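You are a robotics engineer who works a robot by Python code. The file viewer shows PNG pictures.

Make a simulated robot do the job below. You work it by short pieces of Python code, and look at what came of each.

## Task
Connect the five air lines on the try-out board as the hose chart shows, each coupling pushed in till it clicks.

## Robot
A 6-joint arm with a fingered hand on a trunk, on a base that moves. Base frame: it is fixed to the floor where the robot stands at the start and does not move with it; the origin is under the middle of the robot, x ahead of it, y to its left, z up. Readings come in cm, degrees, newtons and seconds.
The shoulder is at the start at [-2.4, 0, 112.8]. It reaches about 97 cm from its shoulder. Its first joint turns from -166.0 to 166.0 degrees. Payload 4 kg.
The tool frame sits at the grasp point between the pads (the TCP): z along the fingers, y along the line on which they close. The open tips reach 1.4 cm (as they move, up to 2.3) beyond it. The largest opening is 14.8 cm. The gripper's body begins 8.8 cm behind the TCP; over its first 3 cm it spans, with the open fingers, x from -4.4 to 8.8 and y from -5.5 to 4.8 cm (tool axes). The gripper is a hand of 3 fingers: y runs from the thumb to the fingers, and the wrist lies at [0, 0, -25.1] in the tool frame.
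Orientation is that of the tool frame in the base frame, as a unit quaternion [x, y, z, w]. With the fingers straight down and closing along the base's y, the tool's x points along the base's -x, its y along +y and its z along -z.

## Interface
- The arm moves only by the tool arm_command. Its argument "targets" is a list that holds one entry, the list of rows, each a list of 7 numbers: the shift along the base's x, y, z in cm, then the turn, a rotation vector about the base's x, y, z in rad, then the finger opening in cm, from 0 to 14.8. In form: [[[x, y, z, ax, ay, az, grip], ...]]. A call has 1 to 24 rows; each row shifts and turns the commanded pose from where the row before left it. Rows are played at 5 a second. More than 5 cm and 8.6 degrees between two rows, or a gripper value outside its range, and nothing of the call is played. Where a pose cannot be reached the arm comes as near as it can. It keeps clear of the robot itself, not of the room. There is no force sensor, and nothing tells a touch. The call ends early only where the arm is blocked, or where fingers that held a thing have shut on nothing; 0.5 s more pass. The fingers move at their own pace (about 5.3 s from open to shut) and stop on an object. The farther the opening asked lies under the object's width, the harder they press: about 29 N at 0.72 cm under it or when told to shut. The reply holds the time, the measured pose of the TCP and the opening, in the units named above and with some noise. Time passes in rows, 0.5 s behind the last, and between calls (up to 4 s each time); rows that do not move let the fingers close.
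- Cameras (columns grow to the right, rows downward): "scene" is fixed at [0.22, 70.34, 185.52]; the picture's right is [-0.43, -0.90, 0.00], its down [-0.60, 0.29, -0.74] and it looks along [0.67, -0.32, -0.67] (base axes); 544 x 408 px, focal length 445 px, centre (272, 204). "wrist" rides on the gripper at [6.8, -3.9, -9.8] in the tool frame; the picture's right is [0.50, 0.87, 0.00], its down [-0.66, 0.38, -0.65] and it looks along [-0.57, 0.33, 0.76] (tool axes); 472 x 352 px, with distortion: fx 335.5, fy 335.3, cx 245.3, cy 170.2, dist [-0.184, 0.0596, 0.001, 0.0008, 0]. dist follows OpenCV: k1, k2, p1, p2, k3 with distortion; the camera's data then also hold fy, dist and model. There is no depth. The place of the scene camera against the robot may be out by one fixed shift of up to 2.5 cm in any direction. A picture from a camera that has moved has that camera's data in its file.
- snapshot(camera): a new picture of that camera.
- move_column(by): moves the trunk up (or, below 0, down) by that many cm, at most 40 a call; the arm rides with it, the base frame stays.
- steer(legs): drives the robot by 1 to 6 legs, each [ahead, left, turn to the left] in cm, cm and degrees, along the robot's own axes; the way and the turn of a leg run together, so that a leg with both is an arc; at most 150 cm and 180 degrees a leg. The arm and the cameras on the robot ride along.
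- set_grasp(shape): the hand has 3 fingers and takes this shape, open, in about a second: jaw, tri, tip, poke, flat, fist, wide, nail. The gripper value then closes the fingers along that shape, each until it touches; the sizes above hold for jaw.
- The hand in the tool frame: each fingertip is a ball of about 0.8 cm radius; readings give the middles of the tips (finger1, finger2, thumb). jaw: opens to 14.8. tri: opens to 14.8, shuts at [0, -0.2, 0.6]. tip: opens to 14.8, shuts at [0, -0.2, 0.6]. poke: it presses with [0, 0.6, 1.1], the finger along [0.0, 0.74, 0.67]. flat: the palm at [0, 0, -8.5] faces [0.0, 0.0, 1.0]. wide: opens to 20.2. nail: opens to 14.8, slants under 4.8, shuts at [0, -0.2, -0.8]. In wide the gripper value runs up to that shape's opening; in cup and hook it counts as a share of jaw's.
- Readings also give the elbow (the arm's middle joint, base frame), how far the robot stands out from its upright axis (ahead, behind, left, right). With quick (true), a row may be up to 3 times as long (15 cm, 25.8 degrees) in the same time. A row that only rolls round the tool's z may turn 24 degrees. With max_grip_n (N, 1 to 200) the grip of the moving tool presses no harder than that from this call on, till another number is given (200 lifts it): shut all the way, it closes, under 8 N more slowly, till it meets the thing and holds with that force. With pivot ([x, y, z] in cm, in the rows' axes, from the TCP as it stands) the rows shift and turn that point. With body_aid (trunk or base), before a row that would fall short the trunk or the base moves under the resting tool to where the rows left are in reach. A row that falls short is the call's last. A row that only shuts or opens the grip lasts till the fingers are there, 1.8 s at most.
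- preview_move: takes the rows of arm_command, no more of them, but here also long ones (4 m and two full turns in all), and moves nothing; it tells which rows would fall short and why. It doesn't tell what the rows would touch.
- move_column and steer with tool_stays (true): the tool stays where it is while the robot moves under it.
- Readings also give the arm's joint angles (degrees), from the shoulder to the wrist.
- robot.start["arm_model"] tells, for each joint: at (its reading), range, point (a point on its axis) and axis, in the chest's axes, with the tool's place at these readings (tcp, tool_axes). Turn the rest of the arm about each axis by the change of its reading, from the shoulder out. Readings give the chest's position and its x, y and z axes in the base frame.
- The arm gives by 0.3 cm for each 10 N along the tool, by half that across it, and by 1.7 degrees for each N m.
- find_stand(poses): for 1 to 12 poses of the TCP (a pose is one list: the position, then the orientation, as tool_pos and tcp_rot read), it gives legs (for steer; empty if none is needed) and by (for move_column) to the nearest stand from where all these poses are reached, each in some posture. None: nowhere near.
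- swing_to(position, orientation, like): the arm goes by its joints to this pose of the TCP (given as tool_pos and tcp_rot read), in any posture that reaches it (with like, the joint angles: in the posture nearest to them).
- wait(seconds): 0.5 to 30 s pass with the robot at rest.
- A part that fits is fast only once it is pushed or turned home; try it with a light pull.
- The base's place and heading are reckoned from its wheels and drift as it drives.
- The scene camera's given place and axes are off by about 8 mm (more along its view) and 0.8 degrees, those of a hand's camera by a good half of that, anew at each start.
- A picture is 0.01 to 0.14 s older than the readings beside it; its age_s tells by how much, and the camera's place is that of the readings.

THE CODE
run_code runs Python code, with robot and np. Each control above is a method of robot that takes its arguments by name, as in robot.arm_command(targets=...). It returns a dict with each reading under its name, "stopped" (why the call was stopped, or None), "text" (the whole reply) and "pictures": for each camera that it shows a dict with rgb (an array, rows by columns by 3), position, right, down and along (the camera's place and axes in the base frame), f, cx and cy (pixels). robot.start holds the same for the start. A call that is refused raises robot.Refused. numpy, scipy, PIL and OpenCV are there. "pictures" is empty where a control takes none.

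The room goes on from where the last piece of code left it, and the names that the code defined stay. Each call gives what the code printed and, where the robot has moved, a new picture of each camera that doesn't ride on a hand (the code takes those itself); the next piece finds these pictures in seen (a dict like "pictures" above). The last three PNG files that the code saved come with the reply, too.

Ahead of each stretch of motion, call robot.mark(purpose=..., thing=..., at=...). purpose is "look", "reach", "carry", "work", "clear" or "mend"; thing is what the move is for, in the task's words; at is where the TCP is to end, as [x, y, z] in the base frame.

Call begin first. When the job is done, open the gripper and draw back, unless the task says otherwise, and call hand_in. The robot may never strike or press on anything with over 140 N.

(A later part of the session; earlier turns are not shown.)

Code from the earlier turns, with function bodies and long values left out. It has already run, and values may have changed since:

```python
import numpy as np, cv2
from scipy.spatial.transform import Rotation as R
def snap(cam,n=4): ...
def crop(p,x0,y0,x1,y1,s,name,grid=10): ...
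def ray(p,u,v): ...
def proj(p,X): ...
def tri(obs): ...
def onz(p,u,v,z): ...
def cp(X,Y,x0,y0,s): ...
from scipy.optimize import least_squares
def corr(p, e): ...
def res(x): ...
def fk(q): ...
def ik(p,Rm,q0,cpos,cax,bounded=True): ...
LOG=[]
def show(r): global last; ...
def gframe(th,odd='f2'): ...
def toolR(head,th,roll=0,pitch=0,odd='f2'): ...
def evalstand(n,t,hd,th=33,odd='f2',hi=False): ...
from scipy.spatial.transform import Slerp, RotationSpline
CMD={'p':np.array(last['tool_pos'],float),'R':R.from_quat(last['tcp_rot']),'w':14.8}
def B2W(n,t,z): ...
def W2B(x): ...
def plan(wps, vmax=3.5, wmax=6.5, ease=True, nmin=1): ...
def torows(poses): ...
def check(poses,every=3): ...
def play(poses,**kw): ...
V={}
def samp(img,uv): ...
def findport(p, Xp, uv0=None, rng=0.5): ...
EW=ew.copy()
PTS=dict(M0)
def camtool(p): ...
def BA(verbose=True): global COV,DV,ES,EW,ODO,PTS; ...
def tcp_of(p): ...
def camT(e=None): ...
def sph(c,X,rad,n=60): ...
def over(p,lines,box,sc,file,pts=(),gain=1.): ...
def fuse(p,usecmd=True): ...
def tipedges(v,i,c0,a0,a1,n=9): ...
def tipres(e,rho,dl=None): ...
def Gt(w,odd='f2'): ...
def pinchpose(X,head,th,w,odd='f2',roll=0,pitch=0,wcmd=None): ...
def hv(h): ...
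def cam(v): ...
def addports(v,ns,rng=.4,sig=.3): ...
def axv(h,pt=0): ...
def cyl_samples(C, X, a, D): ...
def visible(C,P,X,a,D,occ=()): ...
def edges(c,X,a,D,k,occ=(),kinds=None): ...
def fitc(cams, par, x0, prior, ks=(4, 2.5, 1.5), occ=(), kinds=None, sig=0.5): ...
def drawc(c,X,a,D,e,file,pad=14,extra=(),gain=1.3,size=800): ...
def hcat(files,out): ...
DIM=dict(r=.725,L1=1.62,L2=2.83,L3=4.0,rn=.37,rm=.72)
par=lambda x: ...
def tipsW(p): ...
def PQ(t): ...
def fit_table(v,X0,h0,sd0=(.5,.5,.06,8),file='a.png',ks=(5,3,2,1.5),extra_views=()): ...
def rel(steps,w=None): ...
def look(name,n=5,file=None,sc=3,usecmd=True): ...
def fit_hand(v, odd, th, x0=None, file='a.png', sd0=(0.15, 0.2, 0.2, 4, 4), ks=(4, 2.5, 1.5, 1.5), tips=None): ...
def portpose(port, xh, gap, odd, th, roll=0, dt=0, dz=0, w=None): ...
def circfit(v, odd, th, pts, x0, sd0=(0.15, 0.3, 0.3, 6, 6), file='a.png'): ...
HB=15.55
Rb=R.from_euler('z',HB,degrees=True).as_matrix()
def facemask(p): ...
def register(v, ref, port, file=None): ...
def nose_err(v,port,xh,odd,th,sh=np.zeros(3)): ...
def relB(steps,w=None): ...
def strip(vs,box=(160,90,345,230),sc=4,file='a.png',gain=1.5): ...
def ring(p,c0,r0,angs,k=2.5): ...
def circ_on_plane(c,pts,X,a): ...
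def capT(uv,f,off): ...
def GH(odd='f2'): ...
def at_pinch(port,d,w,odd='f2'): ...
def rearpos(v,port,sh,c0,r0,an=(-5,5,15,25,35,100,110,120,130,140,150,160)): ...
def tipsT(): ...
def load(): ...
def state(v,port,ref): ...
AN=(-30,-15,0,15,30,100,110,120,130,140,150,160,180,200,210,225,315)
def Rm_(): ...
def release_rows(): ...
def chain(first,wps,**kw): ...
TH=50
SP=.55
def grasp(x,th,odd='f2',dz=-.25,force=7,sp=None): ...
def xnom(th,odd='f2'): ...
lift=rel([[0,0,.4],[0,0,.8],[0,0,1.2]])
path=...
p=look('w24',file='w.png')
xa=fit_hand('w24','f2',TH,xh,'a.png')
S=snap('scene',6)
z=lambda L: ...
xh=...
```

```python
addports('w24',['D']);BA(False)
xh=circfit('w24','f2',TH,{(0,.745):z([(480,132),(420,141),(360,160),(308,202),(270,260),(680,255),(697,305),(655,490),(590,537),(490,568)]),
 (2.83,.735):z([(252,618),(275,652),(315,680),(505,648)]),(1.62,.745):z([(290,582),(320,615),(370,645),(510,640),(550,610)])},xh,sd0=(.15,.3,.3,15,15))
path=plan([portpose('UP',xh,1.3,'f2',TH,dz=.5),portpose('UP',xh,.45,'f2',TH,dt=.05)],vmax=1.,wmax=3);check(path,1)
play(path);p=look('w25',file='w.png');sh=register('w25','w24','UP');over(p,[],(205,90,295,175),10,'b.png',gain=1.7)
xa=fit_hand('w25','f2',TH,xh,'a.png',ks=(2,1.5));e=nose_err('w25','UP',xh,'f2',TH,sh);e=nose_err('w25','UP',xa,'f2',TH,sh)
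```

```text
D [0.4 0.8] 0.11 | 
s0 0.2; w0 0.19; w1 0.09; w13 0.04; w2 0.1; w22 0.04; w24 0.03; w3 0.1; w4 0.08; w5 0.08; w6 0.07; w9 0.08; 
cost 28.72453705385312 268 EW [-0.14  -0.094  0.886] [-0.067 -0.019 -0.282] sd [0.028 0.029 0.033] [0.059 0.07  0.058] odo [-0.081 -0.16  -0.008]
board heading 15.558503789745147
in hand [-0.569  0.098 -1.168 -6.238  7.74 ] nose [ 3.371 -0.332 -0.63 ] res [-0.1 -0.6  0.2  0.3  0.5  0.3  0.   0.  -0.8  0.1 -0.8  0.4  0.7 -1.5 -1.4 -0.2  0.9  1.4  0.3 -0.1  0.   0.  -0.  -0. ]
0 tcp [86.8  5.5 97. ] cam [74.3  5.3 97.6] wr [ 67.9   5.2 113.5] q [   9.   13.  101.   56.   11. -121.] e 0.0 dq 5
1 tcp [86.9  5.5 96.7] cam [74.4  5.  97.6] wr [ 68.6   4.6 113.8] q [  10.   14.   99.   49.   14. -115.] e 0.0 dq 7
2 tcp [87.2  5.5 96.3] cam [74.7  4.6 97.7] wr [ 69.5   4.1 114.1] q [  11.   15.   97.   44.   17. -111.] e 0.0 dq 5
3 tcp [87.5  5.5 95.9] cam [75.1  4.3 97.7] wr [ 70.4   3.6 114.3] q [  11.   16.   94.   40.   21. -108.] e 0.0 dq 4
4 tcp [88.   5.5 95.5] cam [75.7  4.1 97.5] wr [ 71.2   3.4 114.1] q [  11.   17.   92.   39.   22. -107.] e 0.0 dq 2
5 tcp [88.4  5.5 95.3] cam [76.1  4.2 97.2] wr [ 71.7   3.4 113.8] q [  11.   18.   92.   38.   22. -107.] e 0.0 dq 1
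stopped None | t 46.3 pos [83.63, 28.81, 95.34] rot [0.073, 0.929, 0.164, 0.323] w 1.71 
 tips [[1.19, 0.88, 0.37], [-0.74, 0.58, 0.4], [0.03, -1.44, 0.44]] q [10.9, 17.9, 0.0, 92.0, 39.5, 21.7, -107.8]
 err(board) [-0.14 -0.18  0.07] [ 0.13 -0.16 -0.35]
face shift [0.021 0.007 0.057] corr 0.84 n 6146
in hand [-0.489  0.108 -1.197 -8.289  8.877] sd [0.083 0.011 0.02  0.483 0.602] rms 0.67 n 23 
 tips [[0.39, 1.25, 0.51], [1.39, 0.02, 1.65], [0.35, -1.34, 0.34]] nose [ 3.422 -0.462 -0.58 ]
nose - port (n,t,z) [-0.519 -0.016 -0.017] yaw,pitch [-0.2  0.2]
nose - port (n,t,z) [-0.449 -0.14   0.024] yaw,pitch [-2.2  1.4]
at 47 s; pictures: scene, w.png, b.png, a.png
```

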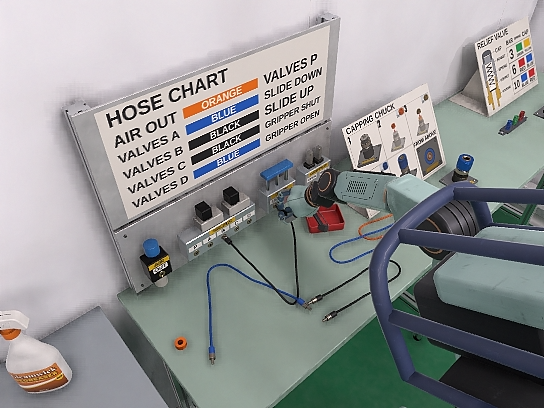

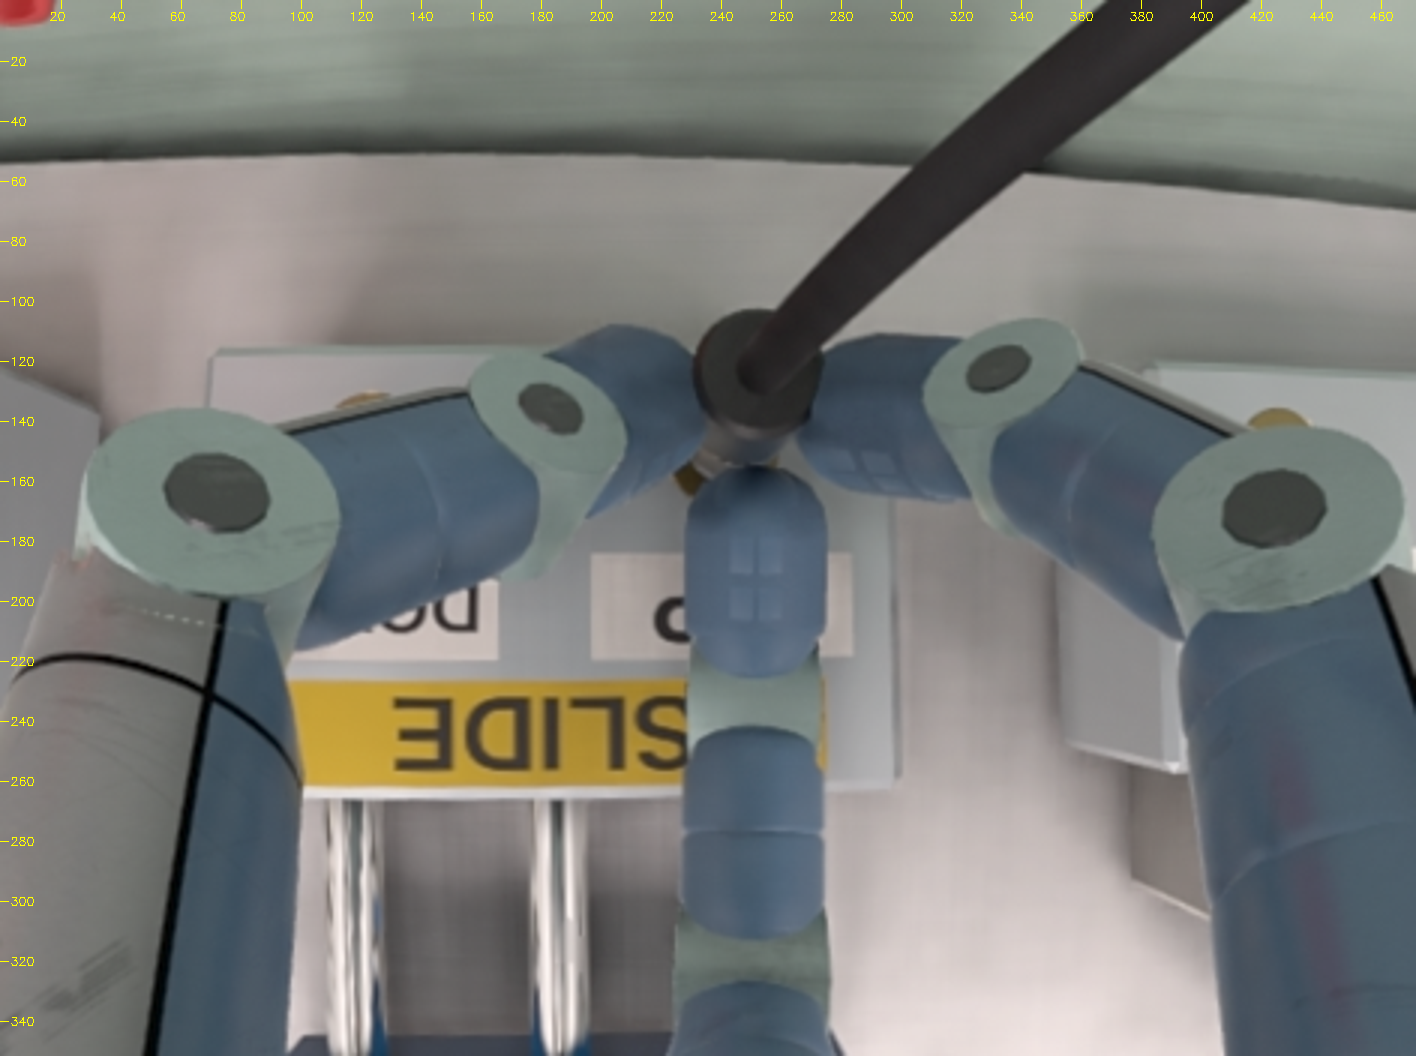

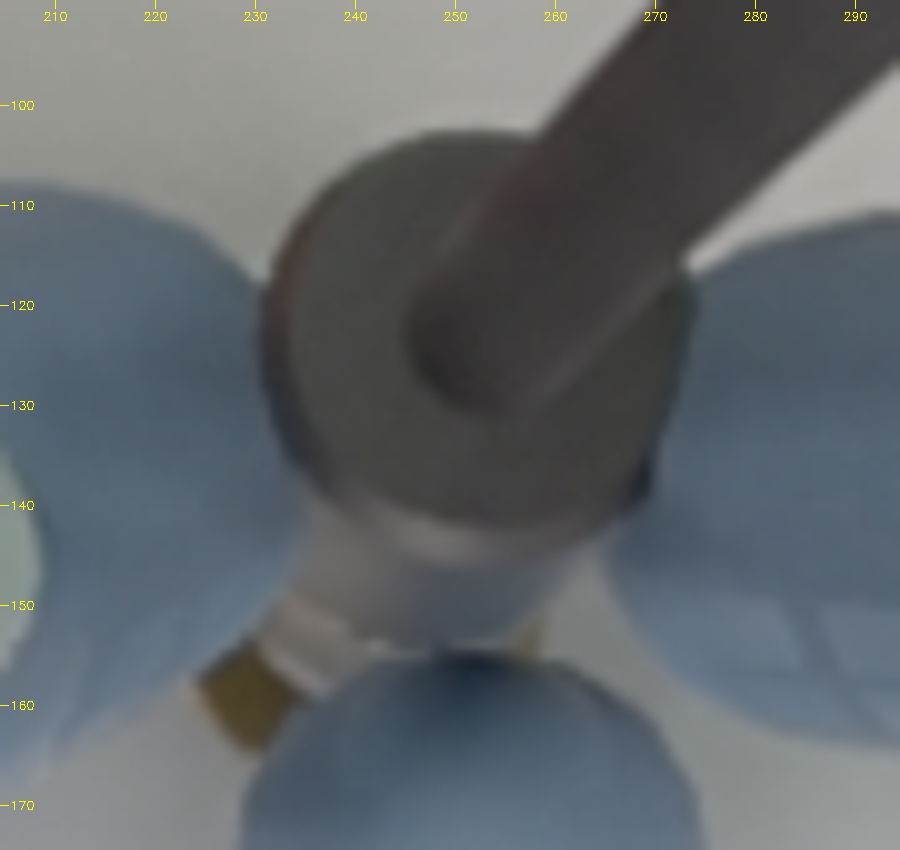

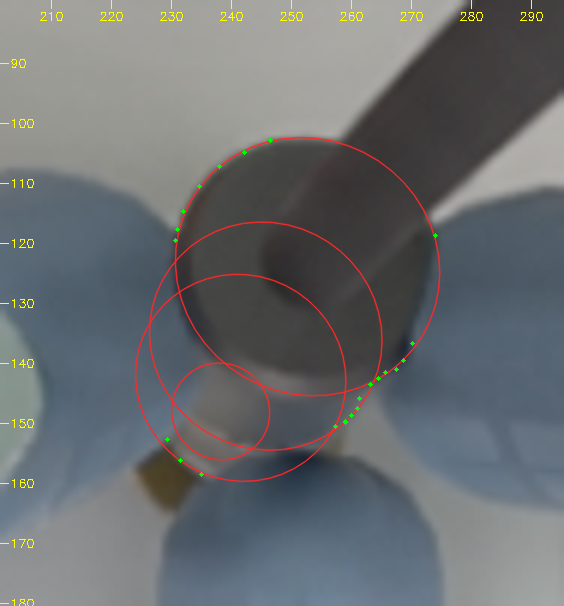

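```python
xh=(xh+xa)/2
robot.mark(purpose='work',thing='black air line, coupling into SLIDE UP',at=[float(v) for v in CMD['p']+Rb[:,0]*1.7])
play(relB([[.3,.08,0],[.35,0,0],[.3,0,0],[.22,0,-.03]]));sh=state('w26','UP','w25');e=nose_err('w26','UP',xh,'f2',TH,sh)
xa=fit_hand('w26','f2',TH,xh,'b.png',ks=(2.5,1.5));e=nose_err('w26','UP',xa,'f2',TH,sh);strip(['w25','w26'])
```

```text
stopped None | t 48.4 pos [84.64, 29.24, 95.29] rot [0.071, 0.929, 0.165, 0.323] w 1.77 
 tips [[1.18, 0.72, 0.37], [-0.76, 0.47, 0.31], [-0.06, -1.43, 0.48]] q [10.6, 19.3, 0.0, 89.5, 37.3, 22.5, -105.4]
 err(board) [-0.22 -0.12  0.05] [ 0.15 -0.21 -0.1 ]
face shift [ 0.155  0.021 -0.112] corr 0.96 n 11891
tcp-port [-2.837  0.016  1.158] actual-cmd [-0.285 -0.078  0.108] load 0.065 
tips [[-3.38, 1.09, 0.41], [-2.13, 0.01, 1.62], [-3.14, -1.36, 0.41]]
nose - port (n,t,z) [ 0.475 -0.013  0.11 ] yaw,pitch [-1.1  0.8]
in hand [-0.506  0.112 -1.32  -5.481 11.218] sd [0.109 0.009 0.029 0.366 0.775] rms 0.57 n 17 
 tips [[0.36, 1.1, 0.58], [1.32, -0.08, 1.81], [0.45, -1.38, 0.5]] nose [ 3.4   -0.263 -0.542]
nose - port (n,t,z) [0.471 0.121 0.173] yaw,pitch [0.6 3.7]
at 48 s; pictures: scene, b.png, a.png
```

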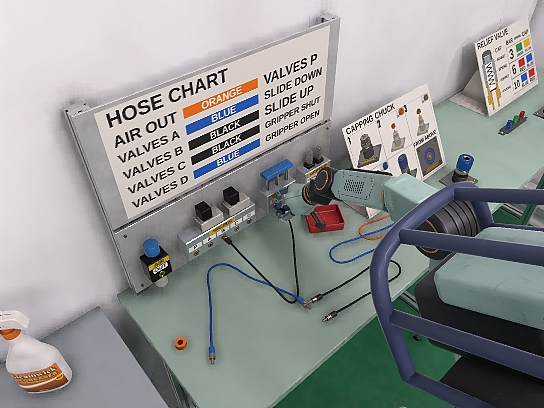

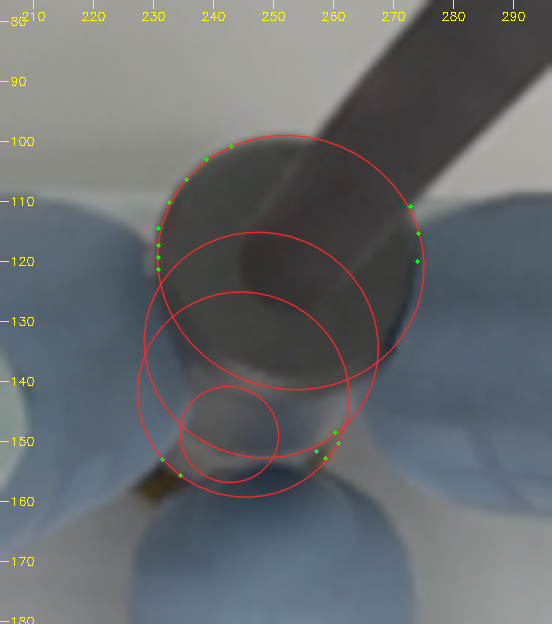

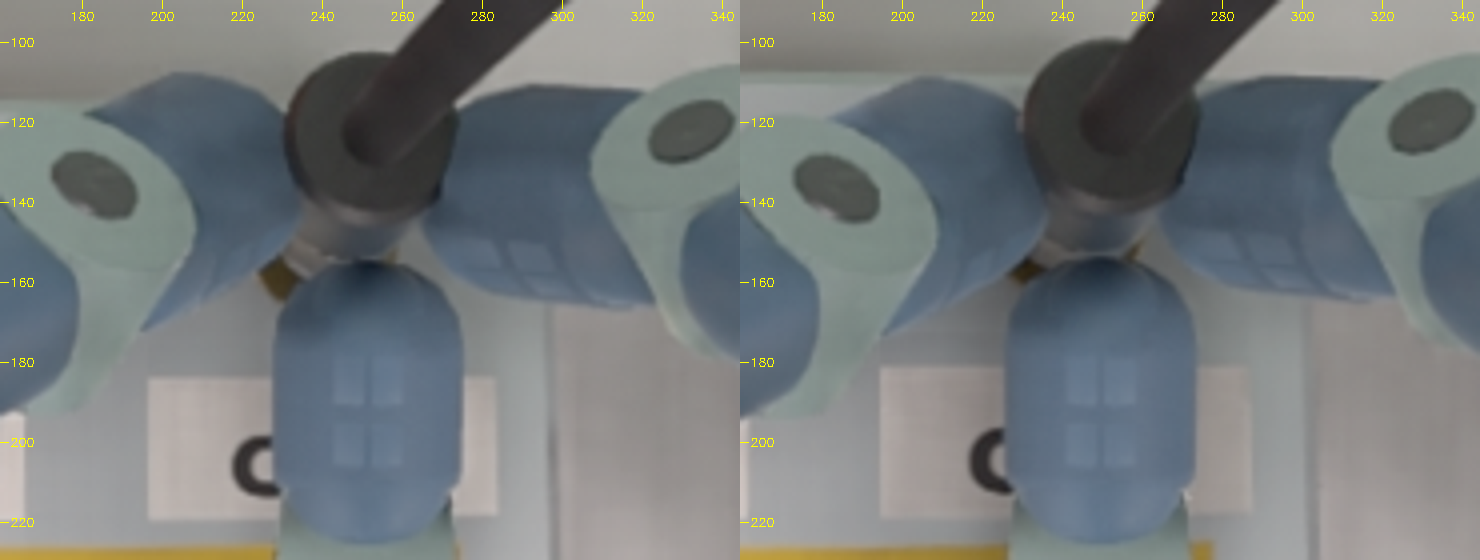

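```python
play(relB([[.15,0,-.1],[.15,0,-.08]]));sh=state('w27','UP','w25')
pts=rearpos('w27','UP',sh,(252.7,119),22.3,an=(-5,5,15,25,85,100,110,120,130,140,150,160,170,180));strip(['w26','w27'])
```

```text
stopped None | t 49.0 pos [84.85, 29.4, 95.35] rot [0.072, 0.929, 0.164, 0.324] w 1.81 
 tips [[1.18, 0.72, 0.37], [-0.76, 0.47, 0.31], [-0.06, -1.43, 0.48]] q [10.6, 19.6, 0.0, 89.1, 37.2, 22.5, -105.3]
 err(board) [-0.27 -0.02  0.29] [ 0.06 -0.27 -0.26]
face shift [ 0.162  0.066 -0.111] corr 0.95 n 11714
tcp-port [-2.589  0.012  1.107] actual-cmd [-0.337 -0.082  0.237] load 0.074 
tips [[-3.15, 1.01, 0.44], [-1.87, 0.02, 1.55], [-2.87, -1.35, 0.34]]
rear -3.38 [ 0.049 -0.116] maxres 0.039
at 49 s; pictures: scene, a.png
```

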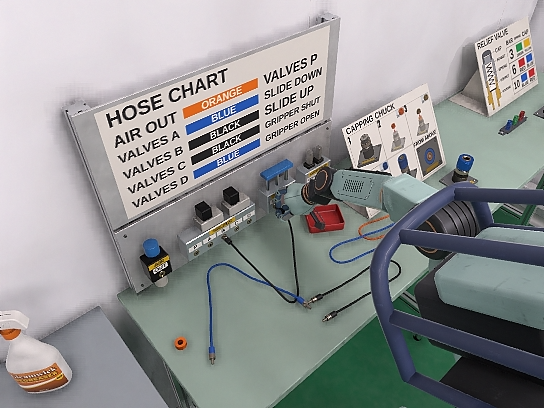

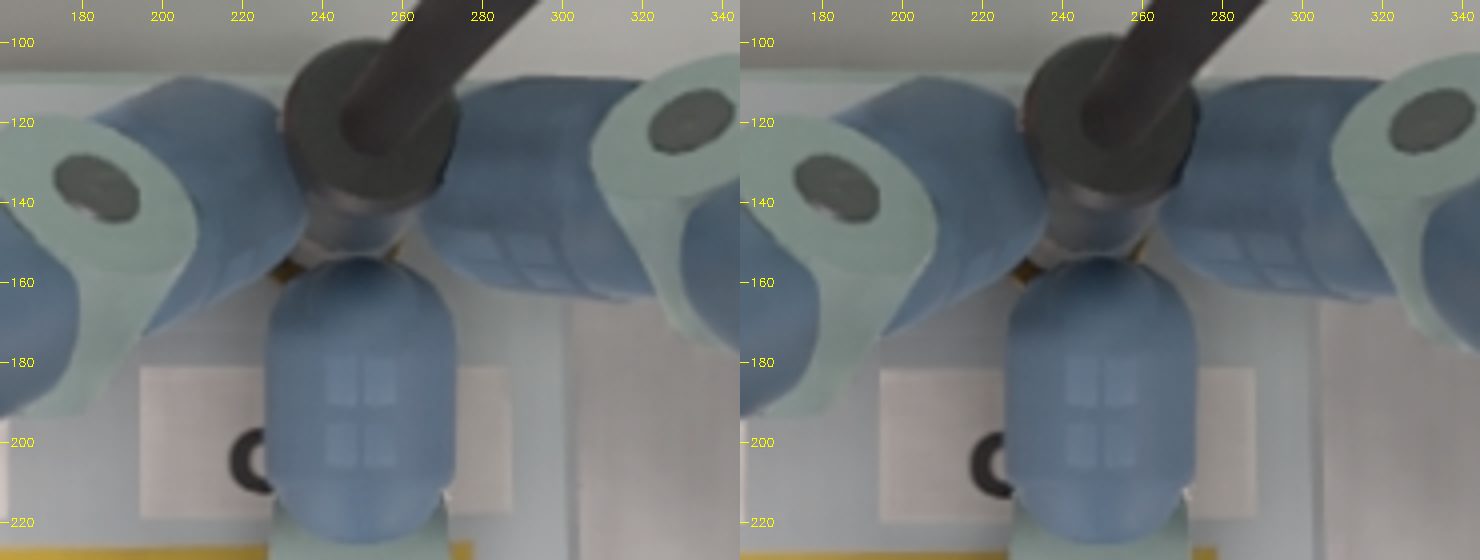

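```python
play(relB([[.2,0,-.04],[.2,0,-.06],[.15,0,-.05]]),max_grip_n=11);sh=state('w28','UP','w25')
pts=rearpos('w28','UP',sh,(252.7,118),22.3,an=(-5,5,15,25,85,100,110,120,130,140,150,160,170,180));strip(['w27','w28'])
```

```text
stopped None | t 50.0 pos [85.21, 29.38, 95.39] rot [0.071, 0.929, 0.165, 0.324] w 1.8 
 tips [[1.13, 0.69, 0.42], [-0.54, 0.37, 0.16], [-0.03, -1.1, 0.28]] q [10.5, 20.3, 0.0, 87.9, 36.4, 22.9, -104.4]
 err(board) [-0.48 -0.14  0.48] [ 0.12 -0.31 -0.12]
face shift [ 0.276  0.028 -0.234] corr 0.94 n 10816
tcp-port [-2.208  0.032  1.159] actual-cmd [-0.506 -0.062  0.439] load 0.094 
tips [[-2.68, 1.06, 0.54], [-1.82, 0.09, 1.45], [-2.45, -1.08, 0.64]]
rear -3.51 [ 0.03  -0.017] maxres 0.112
at 50 s; pictures: scene, a.png
```

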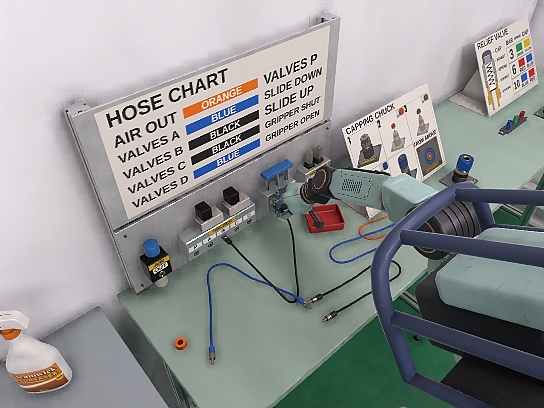

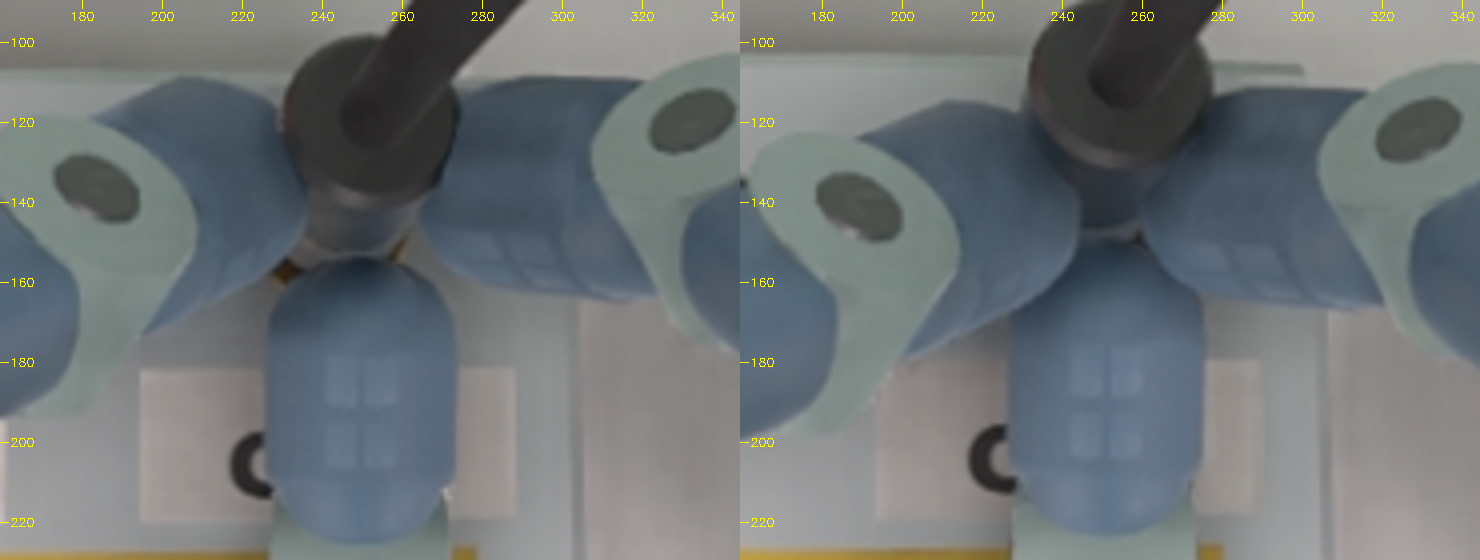

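```python
def ppose(port,d,w,th,odd='f2',roll=0,yaw=0):
    Rm=toolR(HB+yaw,th,roll,0,odd);return (PTS[port]+Rb@np.array(d,float)-Rm@GH(odd),R.from_matrix(Rm),w)
def blend(a_,b_,f,w): return (a_[0]*(1-f)+b_[0]*f,Slerp([0,1],R.concatenate([a_[1],b_[1]]))(f),w)
pts=rearpos('w28','UP',sh,(254.5,111.5),23,an=(-15,-5,5,15,25,85,100,110,120,130,140,150,160,170,180))
n0=relB([[-.5,0,.3]],2.0)[0];tg=ppose('UP',[-2.85,.1,-.45],2.4,TH)
play([n0,blend(n0,tg,.3,2.5),blend(n0,tg,.7,2.5),blend(n0,tg,1,2.5),blend(n0,tg,1,2.0),blend(n0,tg,1,1.2)],max_grip_n=16)
sh=state('w29','UP','w25');strip(['w28','w29'])
```

```text
rear -3.53 [ 0.069 -0.218] maxres 0.027
stopped None | t 52.3 pos [84.61, 29.26, 94.93] rot [0.111, 0.899, 0.164, 0.392] w 2.16 
 tips [[1.17, 0.87, 0.3], [-0.77, 0.62, 0.33], [-0.04, -1.49, 0.43]] q [8.5, 17.4, 0.0, 97.8, 68.4, 8.2, -132.5]
 err(board) [-0.04 -0.1   0.29] [-0.2  -0.26  0.28]
face shift [-0.023  0.025 -0.201] corr 0.93 n 11640
tcp-port [-2.767  0.039  0.78 ] actual-cmd [-0.016 -0.061  0.334] load 0.097 
tips [[-3.09, 1.2, 0.13], [-2.08, -0.01, 1.44], [-3.08, -1.4, 0.04]]
at 52 s; pictures: scene, a.png
```

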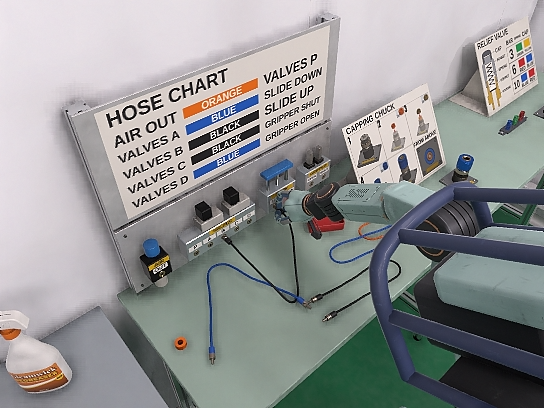

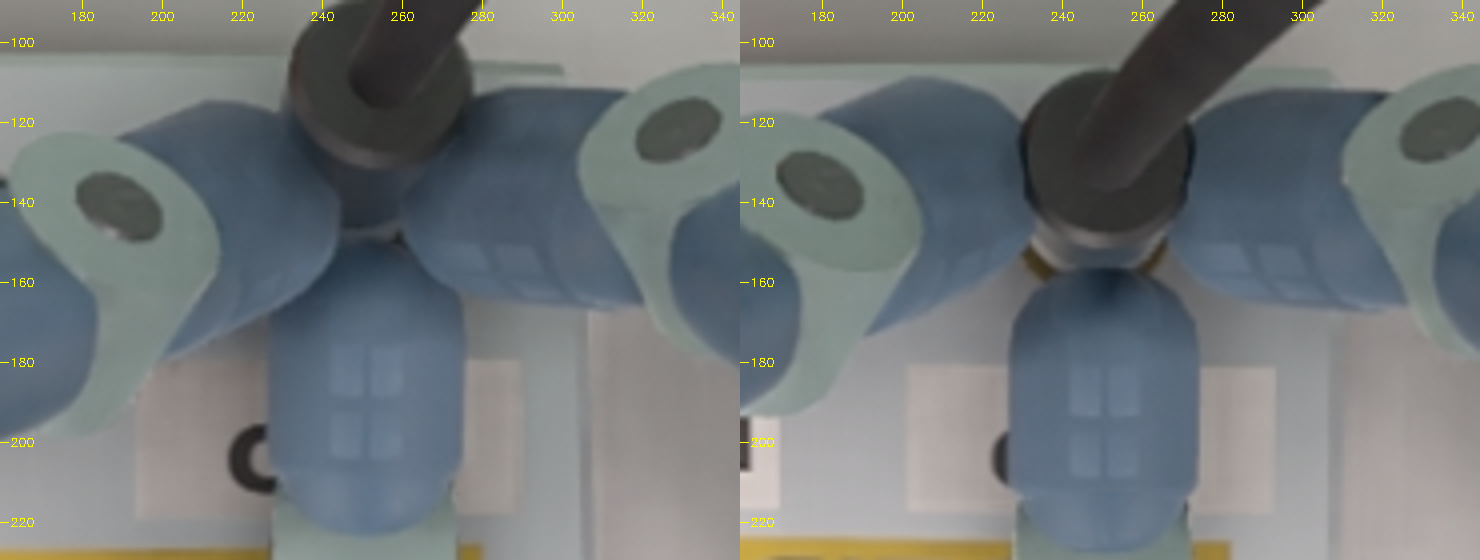

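```python
pts=rearpos('w29','UP',sh,(251.5,129.3),22,an=AN)
play(relB([[.3,0,.1],[.3,0,.03],[.3,0,0],[.25,0,0],[.15,0,0]]));sh=state('w30','UP','w25');strip(['w29','w30'])
pts=rearpos('w30','UP',sh,(251,127),22.5,an=AN)
```

```text
rear -3.28 [ 0.087 -0.241] maxres 0.037
stopped None | t 53.8 pos [85.37, 29.45, 95.09] rot [0.112, 0.899, 0.163, 0.391] w 2.19 
 tips [[1.15, 0.8, 0.36], [-0.59, 0.36, 0.12], [0.01, -1.41, 0.3]] q [8.4, 18.6, 0.0, 95.4, 59.4, 8.7, -123.3]
 err(board) [-0.56 -0.12  0.32] [-0.21 -0.12  0.15]
face shift [ 0.281  0.006 -0.266] corr 0.91 n 11020
tcp-port [-1.994  0.033  1.021] actual-cmd [-0.543 -0.067  0.445] load 0.131 
tips [[-2.29, 1.14, 0.45], [-1.59, -0.09, 1.55], [-2.35, -1.34, 0.35]]
code35:6: RuntimeWarning: invalid value encountered in divide
  g=(samp(p['rgb'],uv+.8*d)-samp(p['rgb'],uv-.8*d)).sum(1);g=np.clip(g-.6*g.max(),0,None);pts.append((g@uv)/g.sum())
Traceback (most recent call last):
  File "code57", line 4, in <module>
    pts=rearpos('w30','UP',sh,(251,127),22.5,an=AN)
  File "code39", line 8, in rearpos
    y,e,L=circ_on_plane(c,pts,PTS[port]+Rb@(sh+[-3.2,0,0]),Rb[:,0]);dn=-3.2+L*(DIM['r']/y[2]-1)
          ~~~~~~~~~~~~~^^^^^^^^^^^^^^^^^^^^^^^^^^^^^^^^^^^^^^^^^^^^
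  File "code35", line 10, in circ_on_plane
    y=(Y-X)@np.stack([e1,e2],1);o=least_squares(lambda x:np.linalg.norm(y-x[:2],axis=1)-x[2],[0,0,.7]);return o.x,np.abs(o.fun).max(),(X-c['position'])@a
                                  ~~~~~~~~~~~~~^^^^^^^^^^^^^^^^^^^^^^^^^^^^^^^^^^^^^^^^^^^^^^^^^^^^^^^
ValueError: Residuals are not finite in the initial point.
at 54 s; pictures: scene, a.png
```

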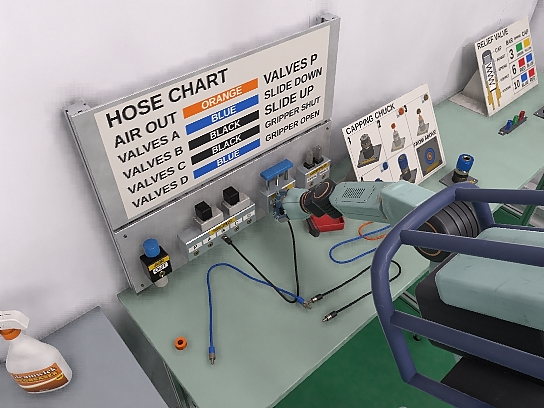

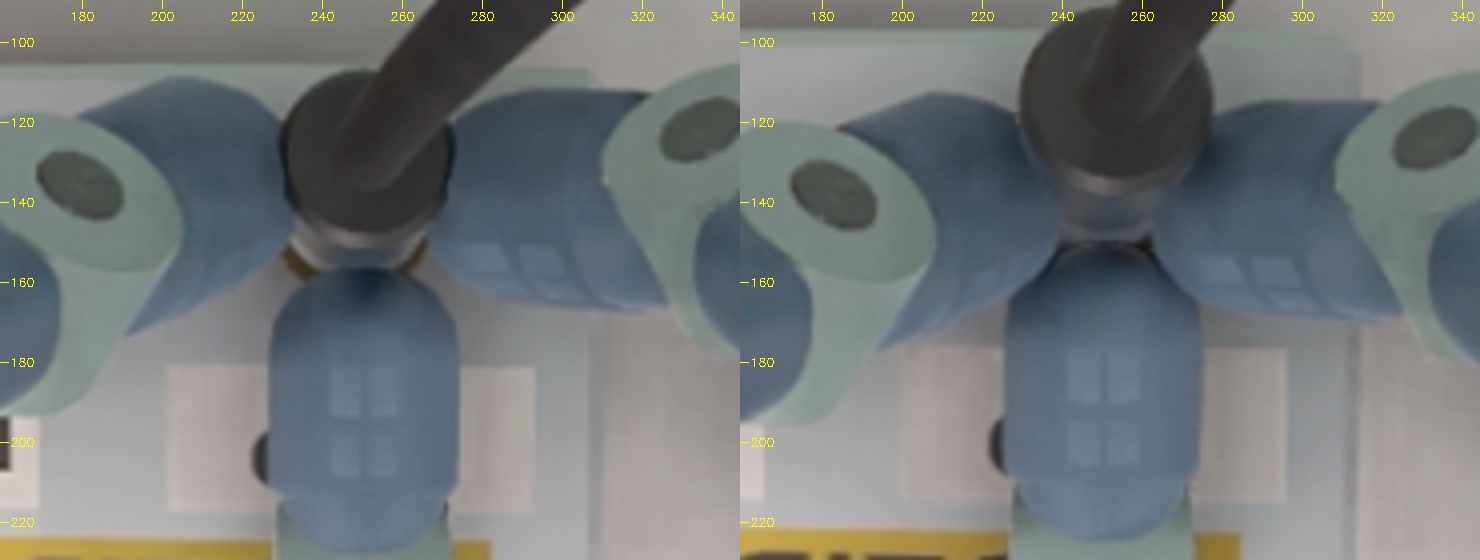

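```python
robot.mark(purpose='mend',thing='black air line, coupling into SLIDE UP',at=[float(v) for v in tg[0]])
tg=ppose('UP',[-2.85,.12,-.47],2.4,TH)
def offs(t_,d,w): return (t_[0]+Rb@np.array(d,float),t_[1],w)
play([offs(tg,[.55,0,.45],2.2),offs(tg,[.1,0,.4],2.8),offs(tg,[-.25,0,.1],3.2),offs(tg,[-.2,0,0],3.2)])
sh=state('w31','UP','w25');strip(['w30','w31'])
```

```text
stopped None | t 55.0 pos [84.21, 29.21, 94.46] rot [0.113, 0.899, 0.163, 0.39] w 3.18 
 tips [[1.57, 0.97, 0.29], [-1.24, 0.87, 0.15], [-0.03, -1.86, 0.38]] q [8.5, 17.2, 0.0, 98.6, 70.5, 8.0, -134.6]
 err(board) [-0.24 -0.06 -0.16] [-0.12 -0.02  0.07]
face shift [ 0.017  0.01  -0.091] corr 0.94 n 10194
tcp-port [-3.062  0.069  0.474] actual-cmd [-0.112 -0.051  0.048] load -0.137 
tips [[-3.44, 1.8, -0.55], [-1.6, -0.16, 1.85], [-3.56, -2.01, -0.64]]
at 55 s; pictures: scene, a.png
```

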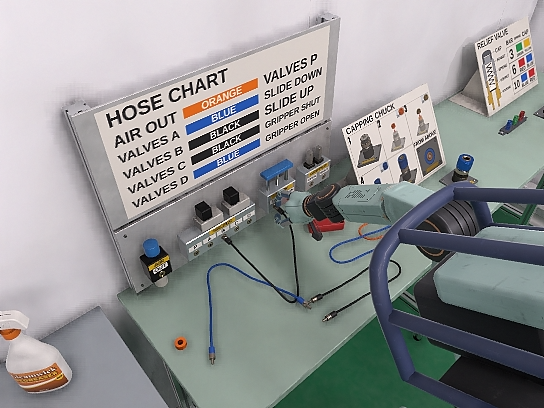

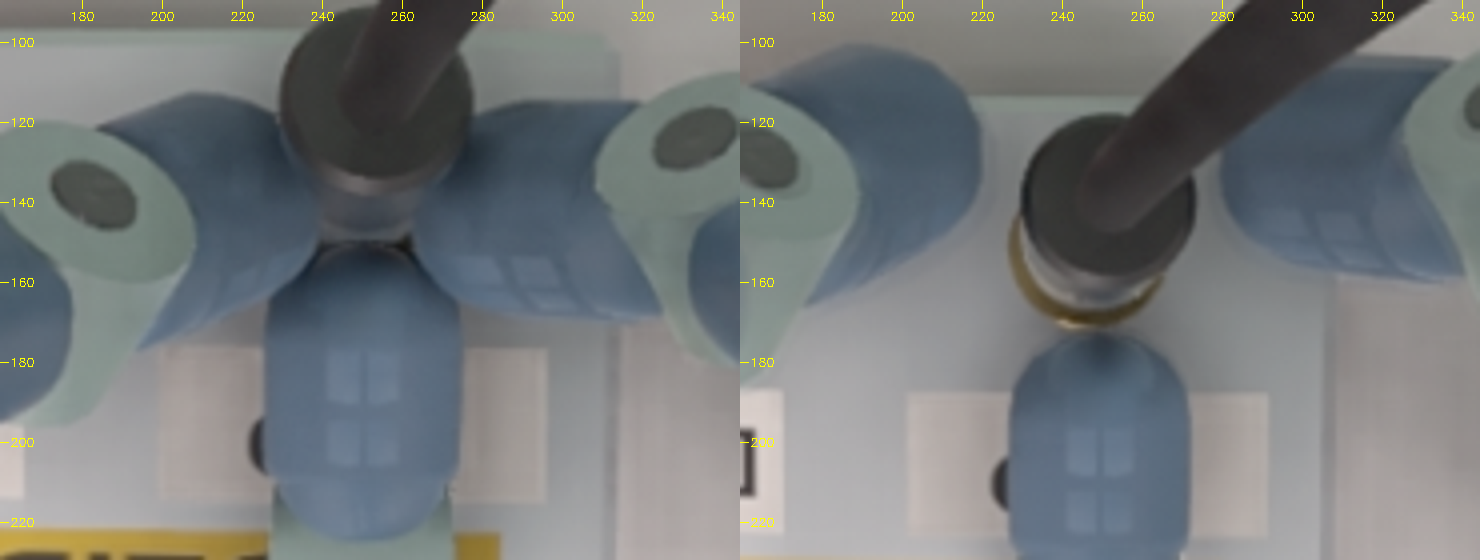

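```python
pts=rearpos('w31','UP',sh,(252,139.7),21.9,an=(-30,-15,0,15,90,100,110,120,130,140,150,160,180,200,210))
play([offs(tg,[.05,.1,0],2.6),offs(tg,[.05,.1,0],2.0),offs(tg,[.05,.1,0],1.2)],max_grip_n=16)
sh=state('w32','UP','w25');strip(['w17','w32'])
```

```text
rear -3.39 [ 0.142 -0.195] maxres 0.006
stopped None | t 56.7 pos [84.59, 29.33, 94.8] rot [0.113, 0.898, 0.164, 0.392] w 2.04 
 tips [[1.17, 0.82, 0.33], [-1.13, 0.62, 0.28], [0.01, -1.51, 0.35]] q [8.3, 17.4, 0.0, 97.9, 69.2, 7.9, -133.1]
 err(board) [-0.09 -0.14  0.18] [-0.1  -0.3   0.06]
face shift [ 0.019  0.017 -0.213] corr 0.94 n 12027
tcp-port [-2.762  0.178  0.748] actual-cmd [-0.061 -0.042  0.322] load -0.098 
tips [[-3.01, 1.29, 0.02], [-1.91, 0.05, 1.53], [-3.1, -1.28, -0.07]]
at 57 s; pictures: scene, a.png
```

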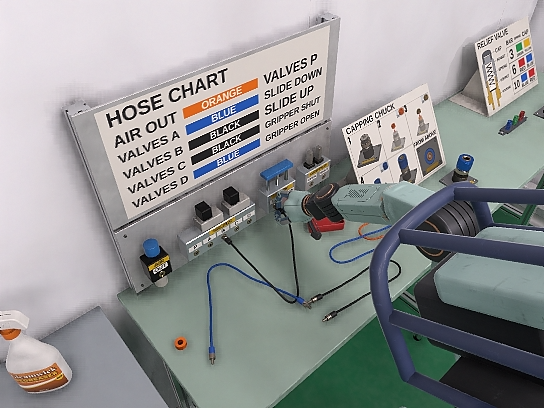

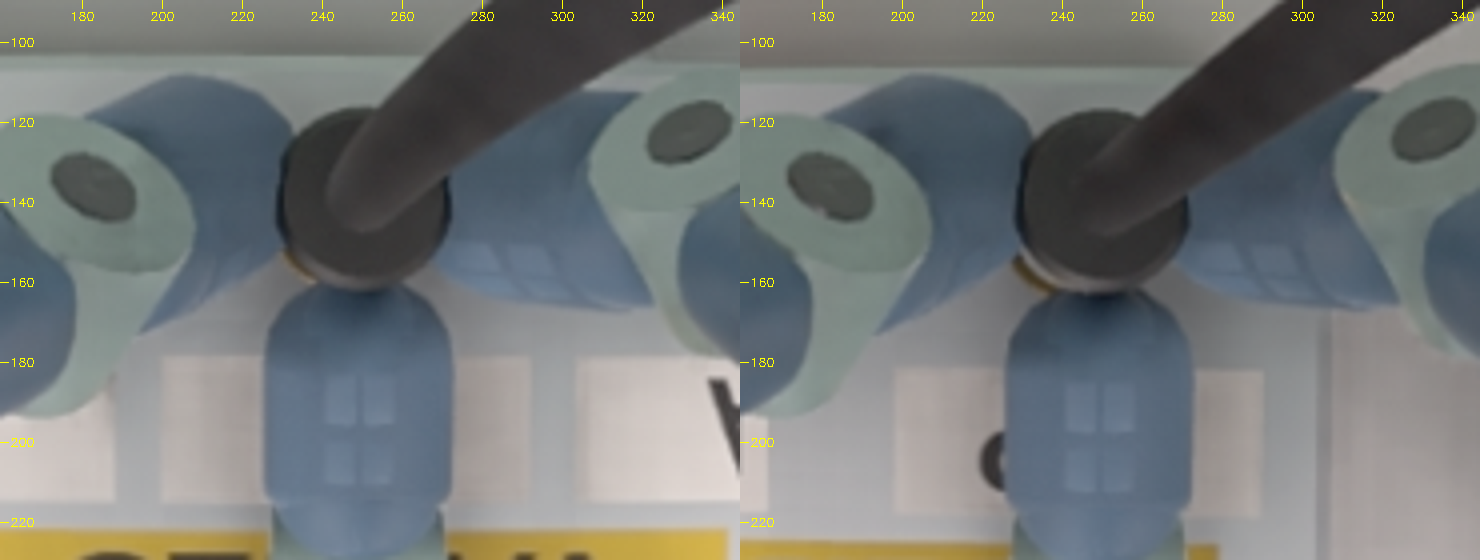

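```python
def ring(p,c0,r0,angs,k=2.5):
    pts=[]
    for a_ in np.radians(angs):
        d=np.array([np.cos(a_),-np.sin(a_)]);ss=np.arange(r0-k,r0+k,.05);uv=np.array(c0)+np.outer(ss,d)
        g=np.linalg.norm(samp(p['rgb'],uv+.8*d)-samp(p['rgb'],uv-.8*d),axis=1)+1e-6;g=np.clip(g-.6*g.max(),0,None);pts.append((g@uv)/g.sum())
    return np.array(pts)
play(relB([[.3,-.1,0],[.3,0,-.05],[.3,0,-.05],[.25,0,0],[.15,0,0]]));sh=state('w33','UP','w25');strip(['w20','w33'])
pts=rearpos('w33','UP',sh,(249,135),22.6,an=AN);print(last['chest position'])
```

```text
stopped None | t 58.1 pos [85.3, 29.46, 95.12] rot [0.113, 0.898, 0.163, 0.392] w 2.15 
 tips [[1.26, 0.68, 0.33], [-0.72, 0.46, 0.01], [0.01, -1.51, 0.35]] q [8.3, 18.6, 0.0, 95.8, 62.2, 8.3, -126.0]
 err(board) [-0.68 -0.11  0.6 ] [-0.19 -0.26  0.02]
face shift [ 0.333 -0.025 -0.279] corr 0.92 n 11910
tcp-port [-2.079  0.11   0.867] actual-cmd [-0.678 -0.01   0.541] load 0.131 
tips [[-2.42, 1.19, 0.14], [-1.7, 0.06, 1.55], [-2.39, -1.31, 0.05]]
rear -2.88 [0.093 0.027] maxres 0.078
[12.09, 16.48, 98.3]
at 58 s; pictures: scene, a.png
```

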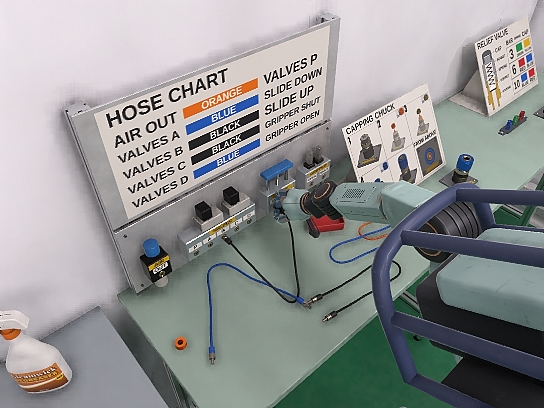

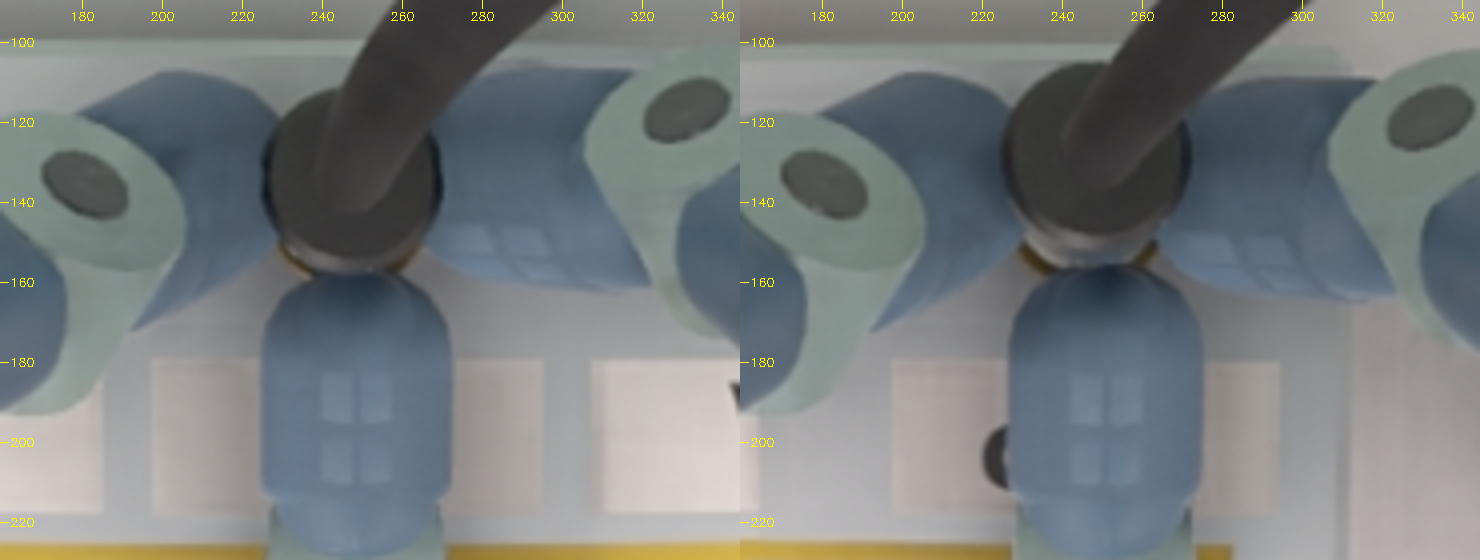

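```python
def rear2(v,port,sh,c0,r0,an,file='t0.bmp'):
    for it in range(2):
        pts=ring(V[v],c0,r0,an,2. if it==0 else 1.3);o=least_squares(lambda x:np.linalg.norm(pts-x[:2],axis=1)-x[2],[*c0,r0],loss='soft_l1',f_scale=.2);c0,r0=o.x[:2],o.x[2]
    c=corr(V[v],EW);aa=np.linspace(0,6.28,12);cir=c0+r0*np.c_[np.cos(aa),np.sin(aa)]
    y,e,L=circ_on_plane(c,cir,PTS[port]+Rb@(sh+[-3.2,0,0]),Rb[:,0]);dn=-3.2+L*(DIM['r']/y[2]-1)
    y,e,L=circ_on_plane(c,cir,PTS[port]+Rb@(sh+[dn,0,0]),Rb[:,0]);print(v,'rear',round(dn,2),y[:2],'px',o.x.round(2),'res',np.abs(o.fun).mean().round(2))
    aa=np.linspace(0,6.28,60);over(V[v],[c0+r0*np.c_[np.cos(aa),np.sin(aa)]],(215,90,285,175),7,file,pts,gain=2.)
rear2('w33','UP',sh,(248.7,128.5),23.6,(-30,-15,0,15,28,90,100,110,120,130,140,150,160,180,200,210,225,315))
s20=register('w20','w14','B');rear2('w20','B',s20,(247.7,134),22.6,(-30,-15,0,15,28,100,110,120,130,140,150,160,180,200,210,225,315),'t1.bmp')
s32=register('w32','w25','UP');rear2('w32','UP',s32,(250.5,139),22,(-30,-15,0,15,80,90,100,110,120,130,140,150,160,180,200,210,225,315),'t2.bmp')
hcat(['t0.bmp','t1.bmp','t2.bmp'],'a.png')
for l in LOG[-10:]: print(l['clock'],l['chest position'],l['chest axes'][0],l['trunk travel left (down, up)'])
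```

```text
w33 rear -3.23 [ 0.066 -0.102] px [248.61 128.43  23.72] res 0.21
face shift [ 0.304 -0.021 -0.248] corr 0.93 n 22820
w20 rear -2.9 [-0.039  0.111] px [247.46 134.44  23.2 ] res 0.19
face shift [ 0.019  0.017 -0.213] corr 0.94 n 12027
w32 rear -3.37 [0.193 0.089] px [250.17 139.5   22.59] res 0.25
43.9 [12.2, 16.54, 98.41] [0.9433, 0.2617, -0.2044] [-12.8, 18.9]
46.3 [12.18, 16.54, 98.41] [0.9433, 0.2617, -0.2043] [-12.8, 18.9]
48.4 [12.17, 16.44, 98.54] [0.9434, 0.2617, -0.2039] [-12.8, 18.9]
49.0 [12.16, 16.44, 98.54] [0.9434, 0.2617, -0.2037] [-12.8, 18.9]
50.0 [12.12, 16.51, 98.52] [0.9436, 0.2617, -0.2029] [-12.8, 18.9]
52.3 [12.12, 16.5, 98.24] [0.9433, 0.2617, -0.2042] [-12.8, 18.9]
53.8 [12.11, 16.41, 98.47] [0.9435, 0.2617, -0.2033] [-12.8, 18.9]
55.0 [12.34, 16.58, 98.49] [0.9433, 0.2617, -0.2044] [-12.8, 18.9]
56.7 [12.3, 16.58, 98.5] [0.9433, 0.2617, -0.2041] [-12.8, 18.9]
58.1 [12.09, 16.48, 98.3] [0.9437, 0.2617, -0.2024] [-12.8, 18.9]
at 58 s; pictures: a.png
```

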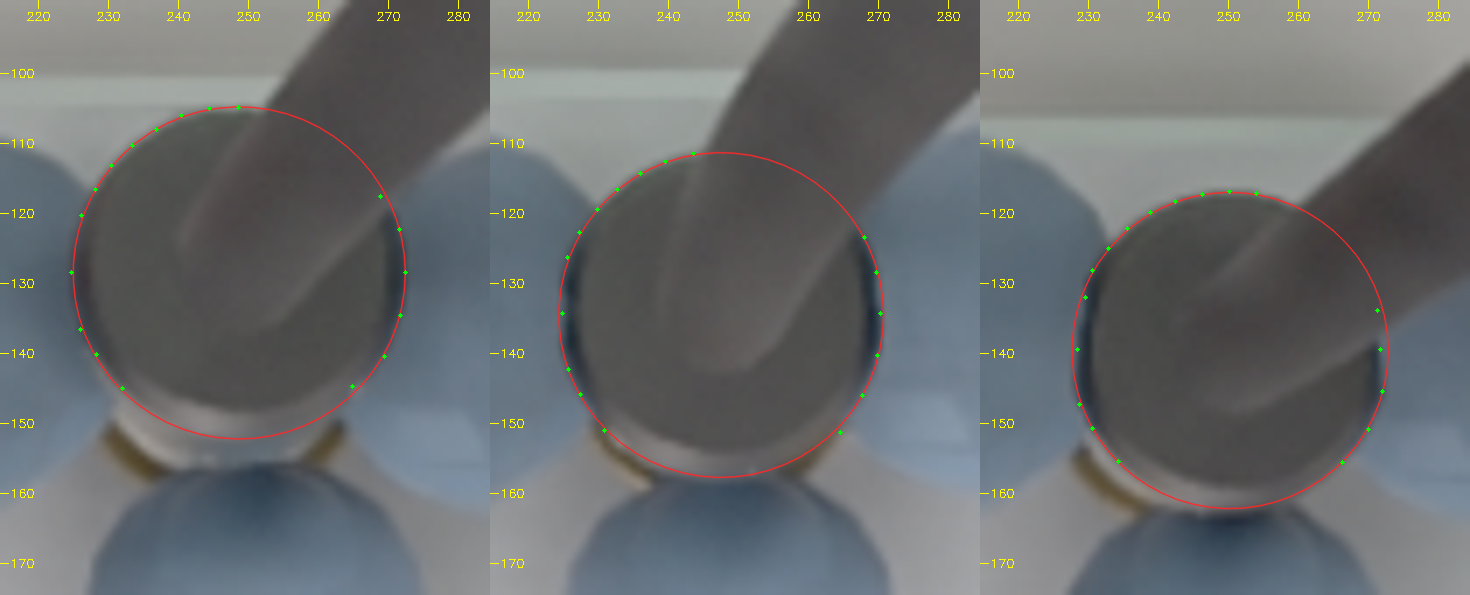

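```python
def load(): return round((last['chest axes'][0][2]+.2044)*1e4)
for l in LOG: 
    if 22<l['clock']<34: print(l['clock'],l['chest axes'][0][2],l['chest axes'][2][0],l['width'])
for v in V:
    if v[0]=='w' and int(v[1:])>13 and 'cmd' in V[v]: print(v,V[v]['read']['clock'],round((V[v]['read']['chest axes'][0][2]+.2044)*1e4),W2B(V[v]['raw'][0]-V[v]['cmd']['p']).round(2))
```

```text
22.4 -0.2043 0.1969 1.74
24.1 -0.2045 0.197 1.73
25.3 -0.2037 0.1963 1.46
26.4 -0.2044 0.197 2.28
28.6 -0.2041 0.1966 1.91
29.6 -0.2028 0.1955 2.06
30.6 -0.2028 0.1955 2.03
31.2 -0.2023 0.195 2.03
32.3 -0.2051 0.1976 1.92
33.7 -0.2045 0.1971 3.23
w14 24.1 -1 [-0.01 -0.11  0.09]
w15 25.3 7 [-0.29 -0.01 -0.01]
w16 26.4 0 [-0.01  0.03  0.07]
w17 28.6 3 [-0.13 -0.07  0.2 ]
w18 29.6 16 [-0.55 -0.05  0.35]
w19 30.6 16 [-0.5  -0.05  0.7 ]
w20 31.2 21 [-0.7  -0.03  0.66]
w21 32.3 -7 [ 0.17 -0.04  0.08]
w22 37.0 1 [-0.12 -0.01 -0.06]
w23 39.3 3 [-0.15 -0.06  0.28]
w24 43.9 0 [-0.04  0.    0.12]
w25 46.3 1 [-0.07 -0.02  0.04]
w26 48.4 5 [-0.3  -0.11 -0.06]
w27 49.0 7 [-0.42 -0.04  0.22]
w28 50.0 15 [-0.44  0.    0.34]
w29 52.3 2 [-0.11 -0.04  0.24]
w30 53.8 11 [-0.49 -0.13  0.4 ]
w31 55.0 0 [-0.13 -0.11 -0.01]
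w32 56.7 3 [-0.07  0.04  0.26]
w33 58.1 20 [-0.71 -0.03  0.45]
at 58 s; pictures: none, as the robot has not moved
```

```python
play(relB([[.03,0,-.08],[.07,0,-.08],[.1,0,-.05],[.1,0,0]],w=1.0),max_grip_n=24);sh=state('w34','UP','w25');strip(['w33','w34'])
```

```text
stopped None | t 59.2 pos [85.43, 29.51, 95.13] rot [0.11, 0.898, 0.164, 0.394] w 2.2 
 tips [[0.95, 0.65, 0.22], [-0.35, 0.43, 0.07], [0.0, -1.31, 0.34]] q [8.3, 18.9, 0.0, 95.3, 61.2, 8.5, -125.2]
 err(board) [-0.84 -0.1   0.82] [-0.32 -0.51  0.33]
face shift [ 0.371 -0.001  0.061] corr 0.08 n 11881
tcp-port [-1.89   0.078  0.455] actual-cmd [-0.789 -0.042  0.339] load 25 
tips [[-2.15, 1.05, -0.06], [-1.69, 0.1, 0.95], [-2.24, -1.2, -0.15]]
at 59 s; pictures: scene, a.png
```

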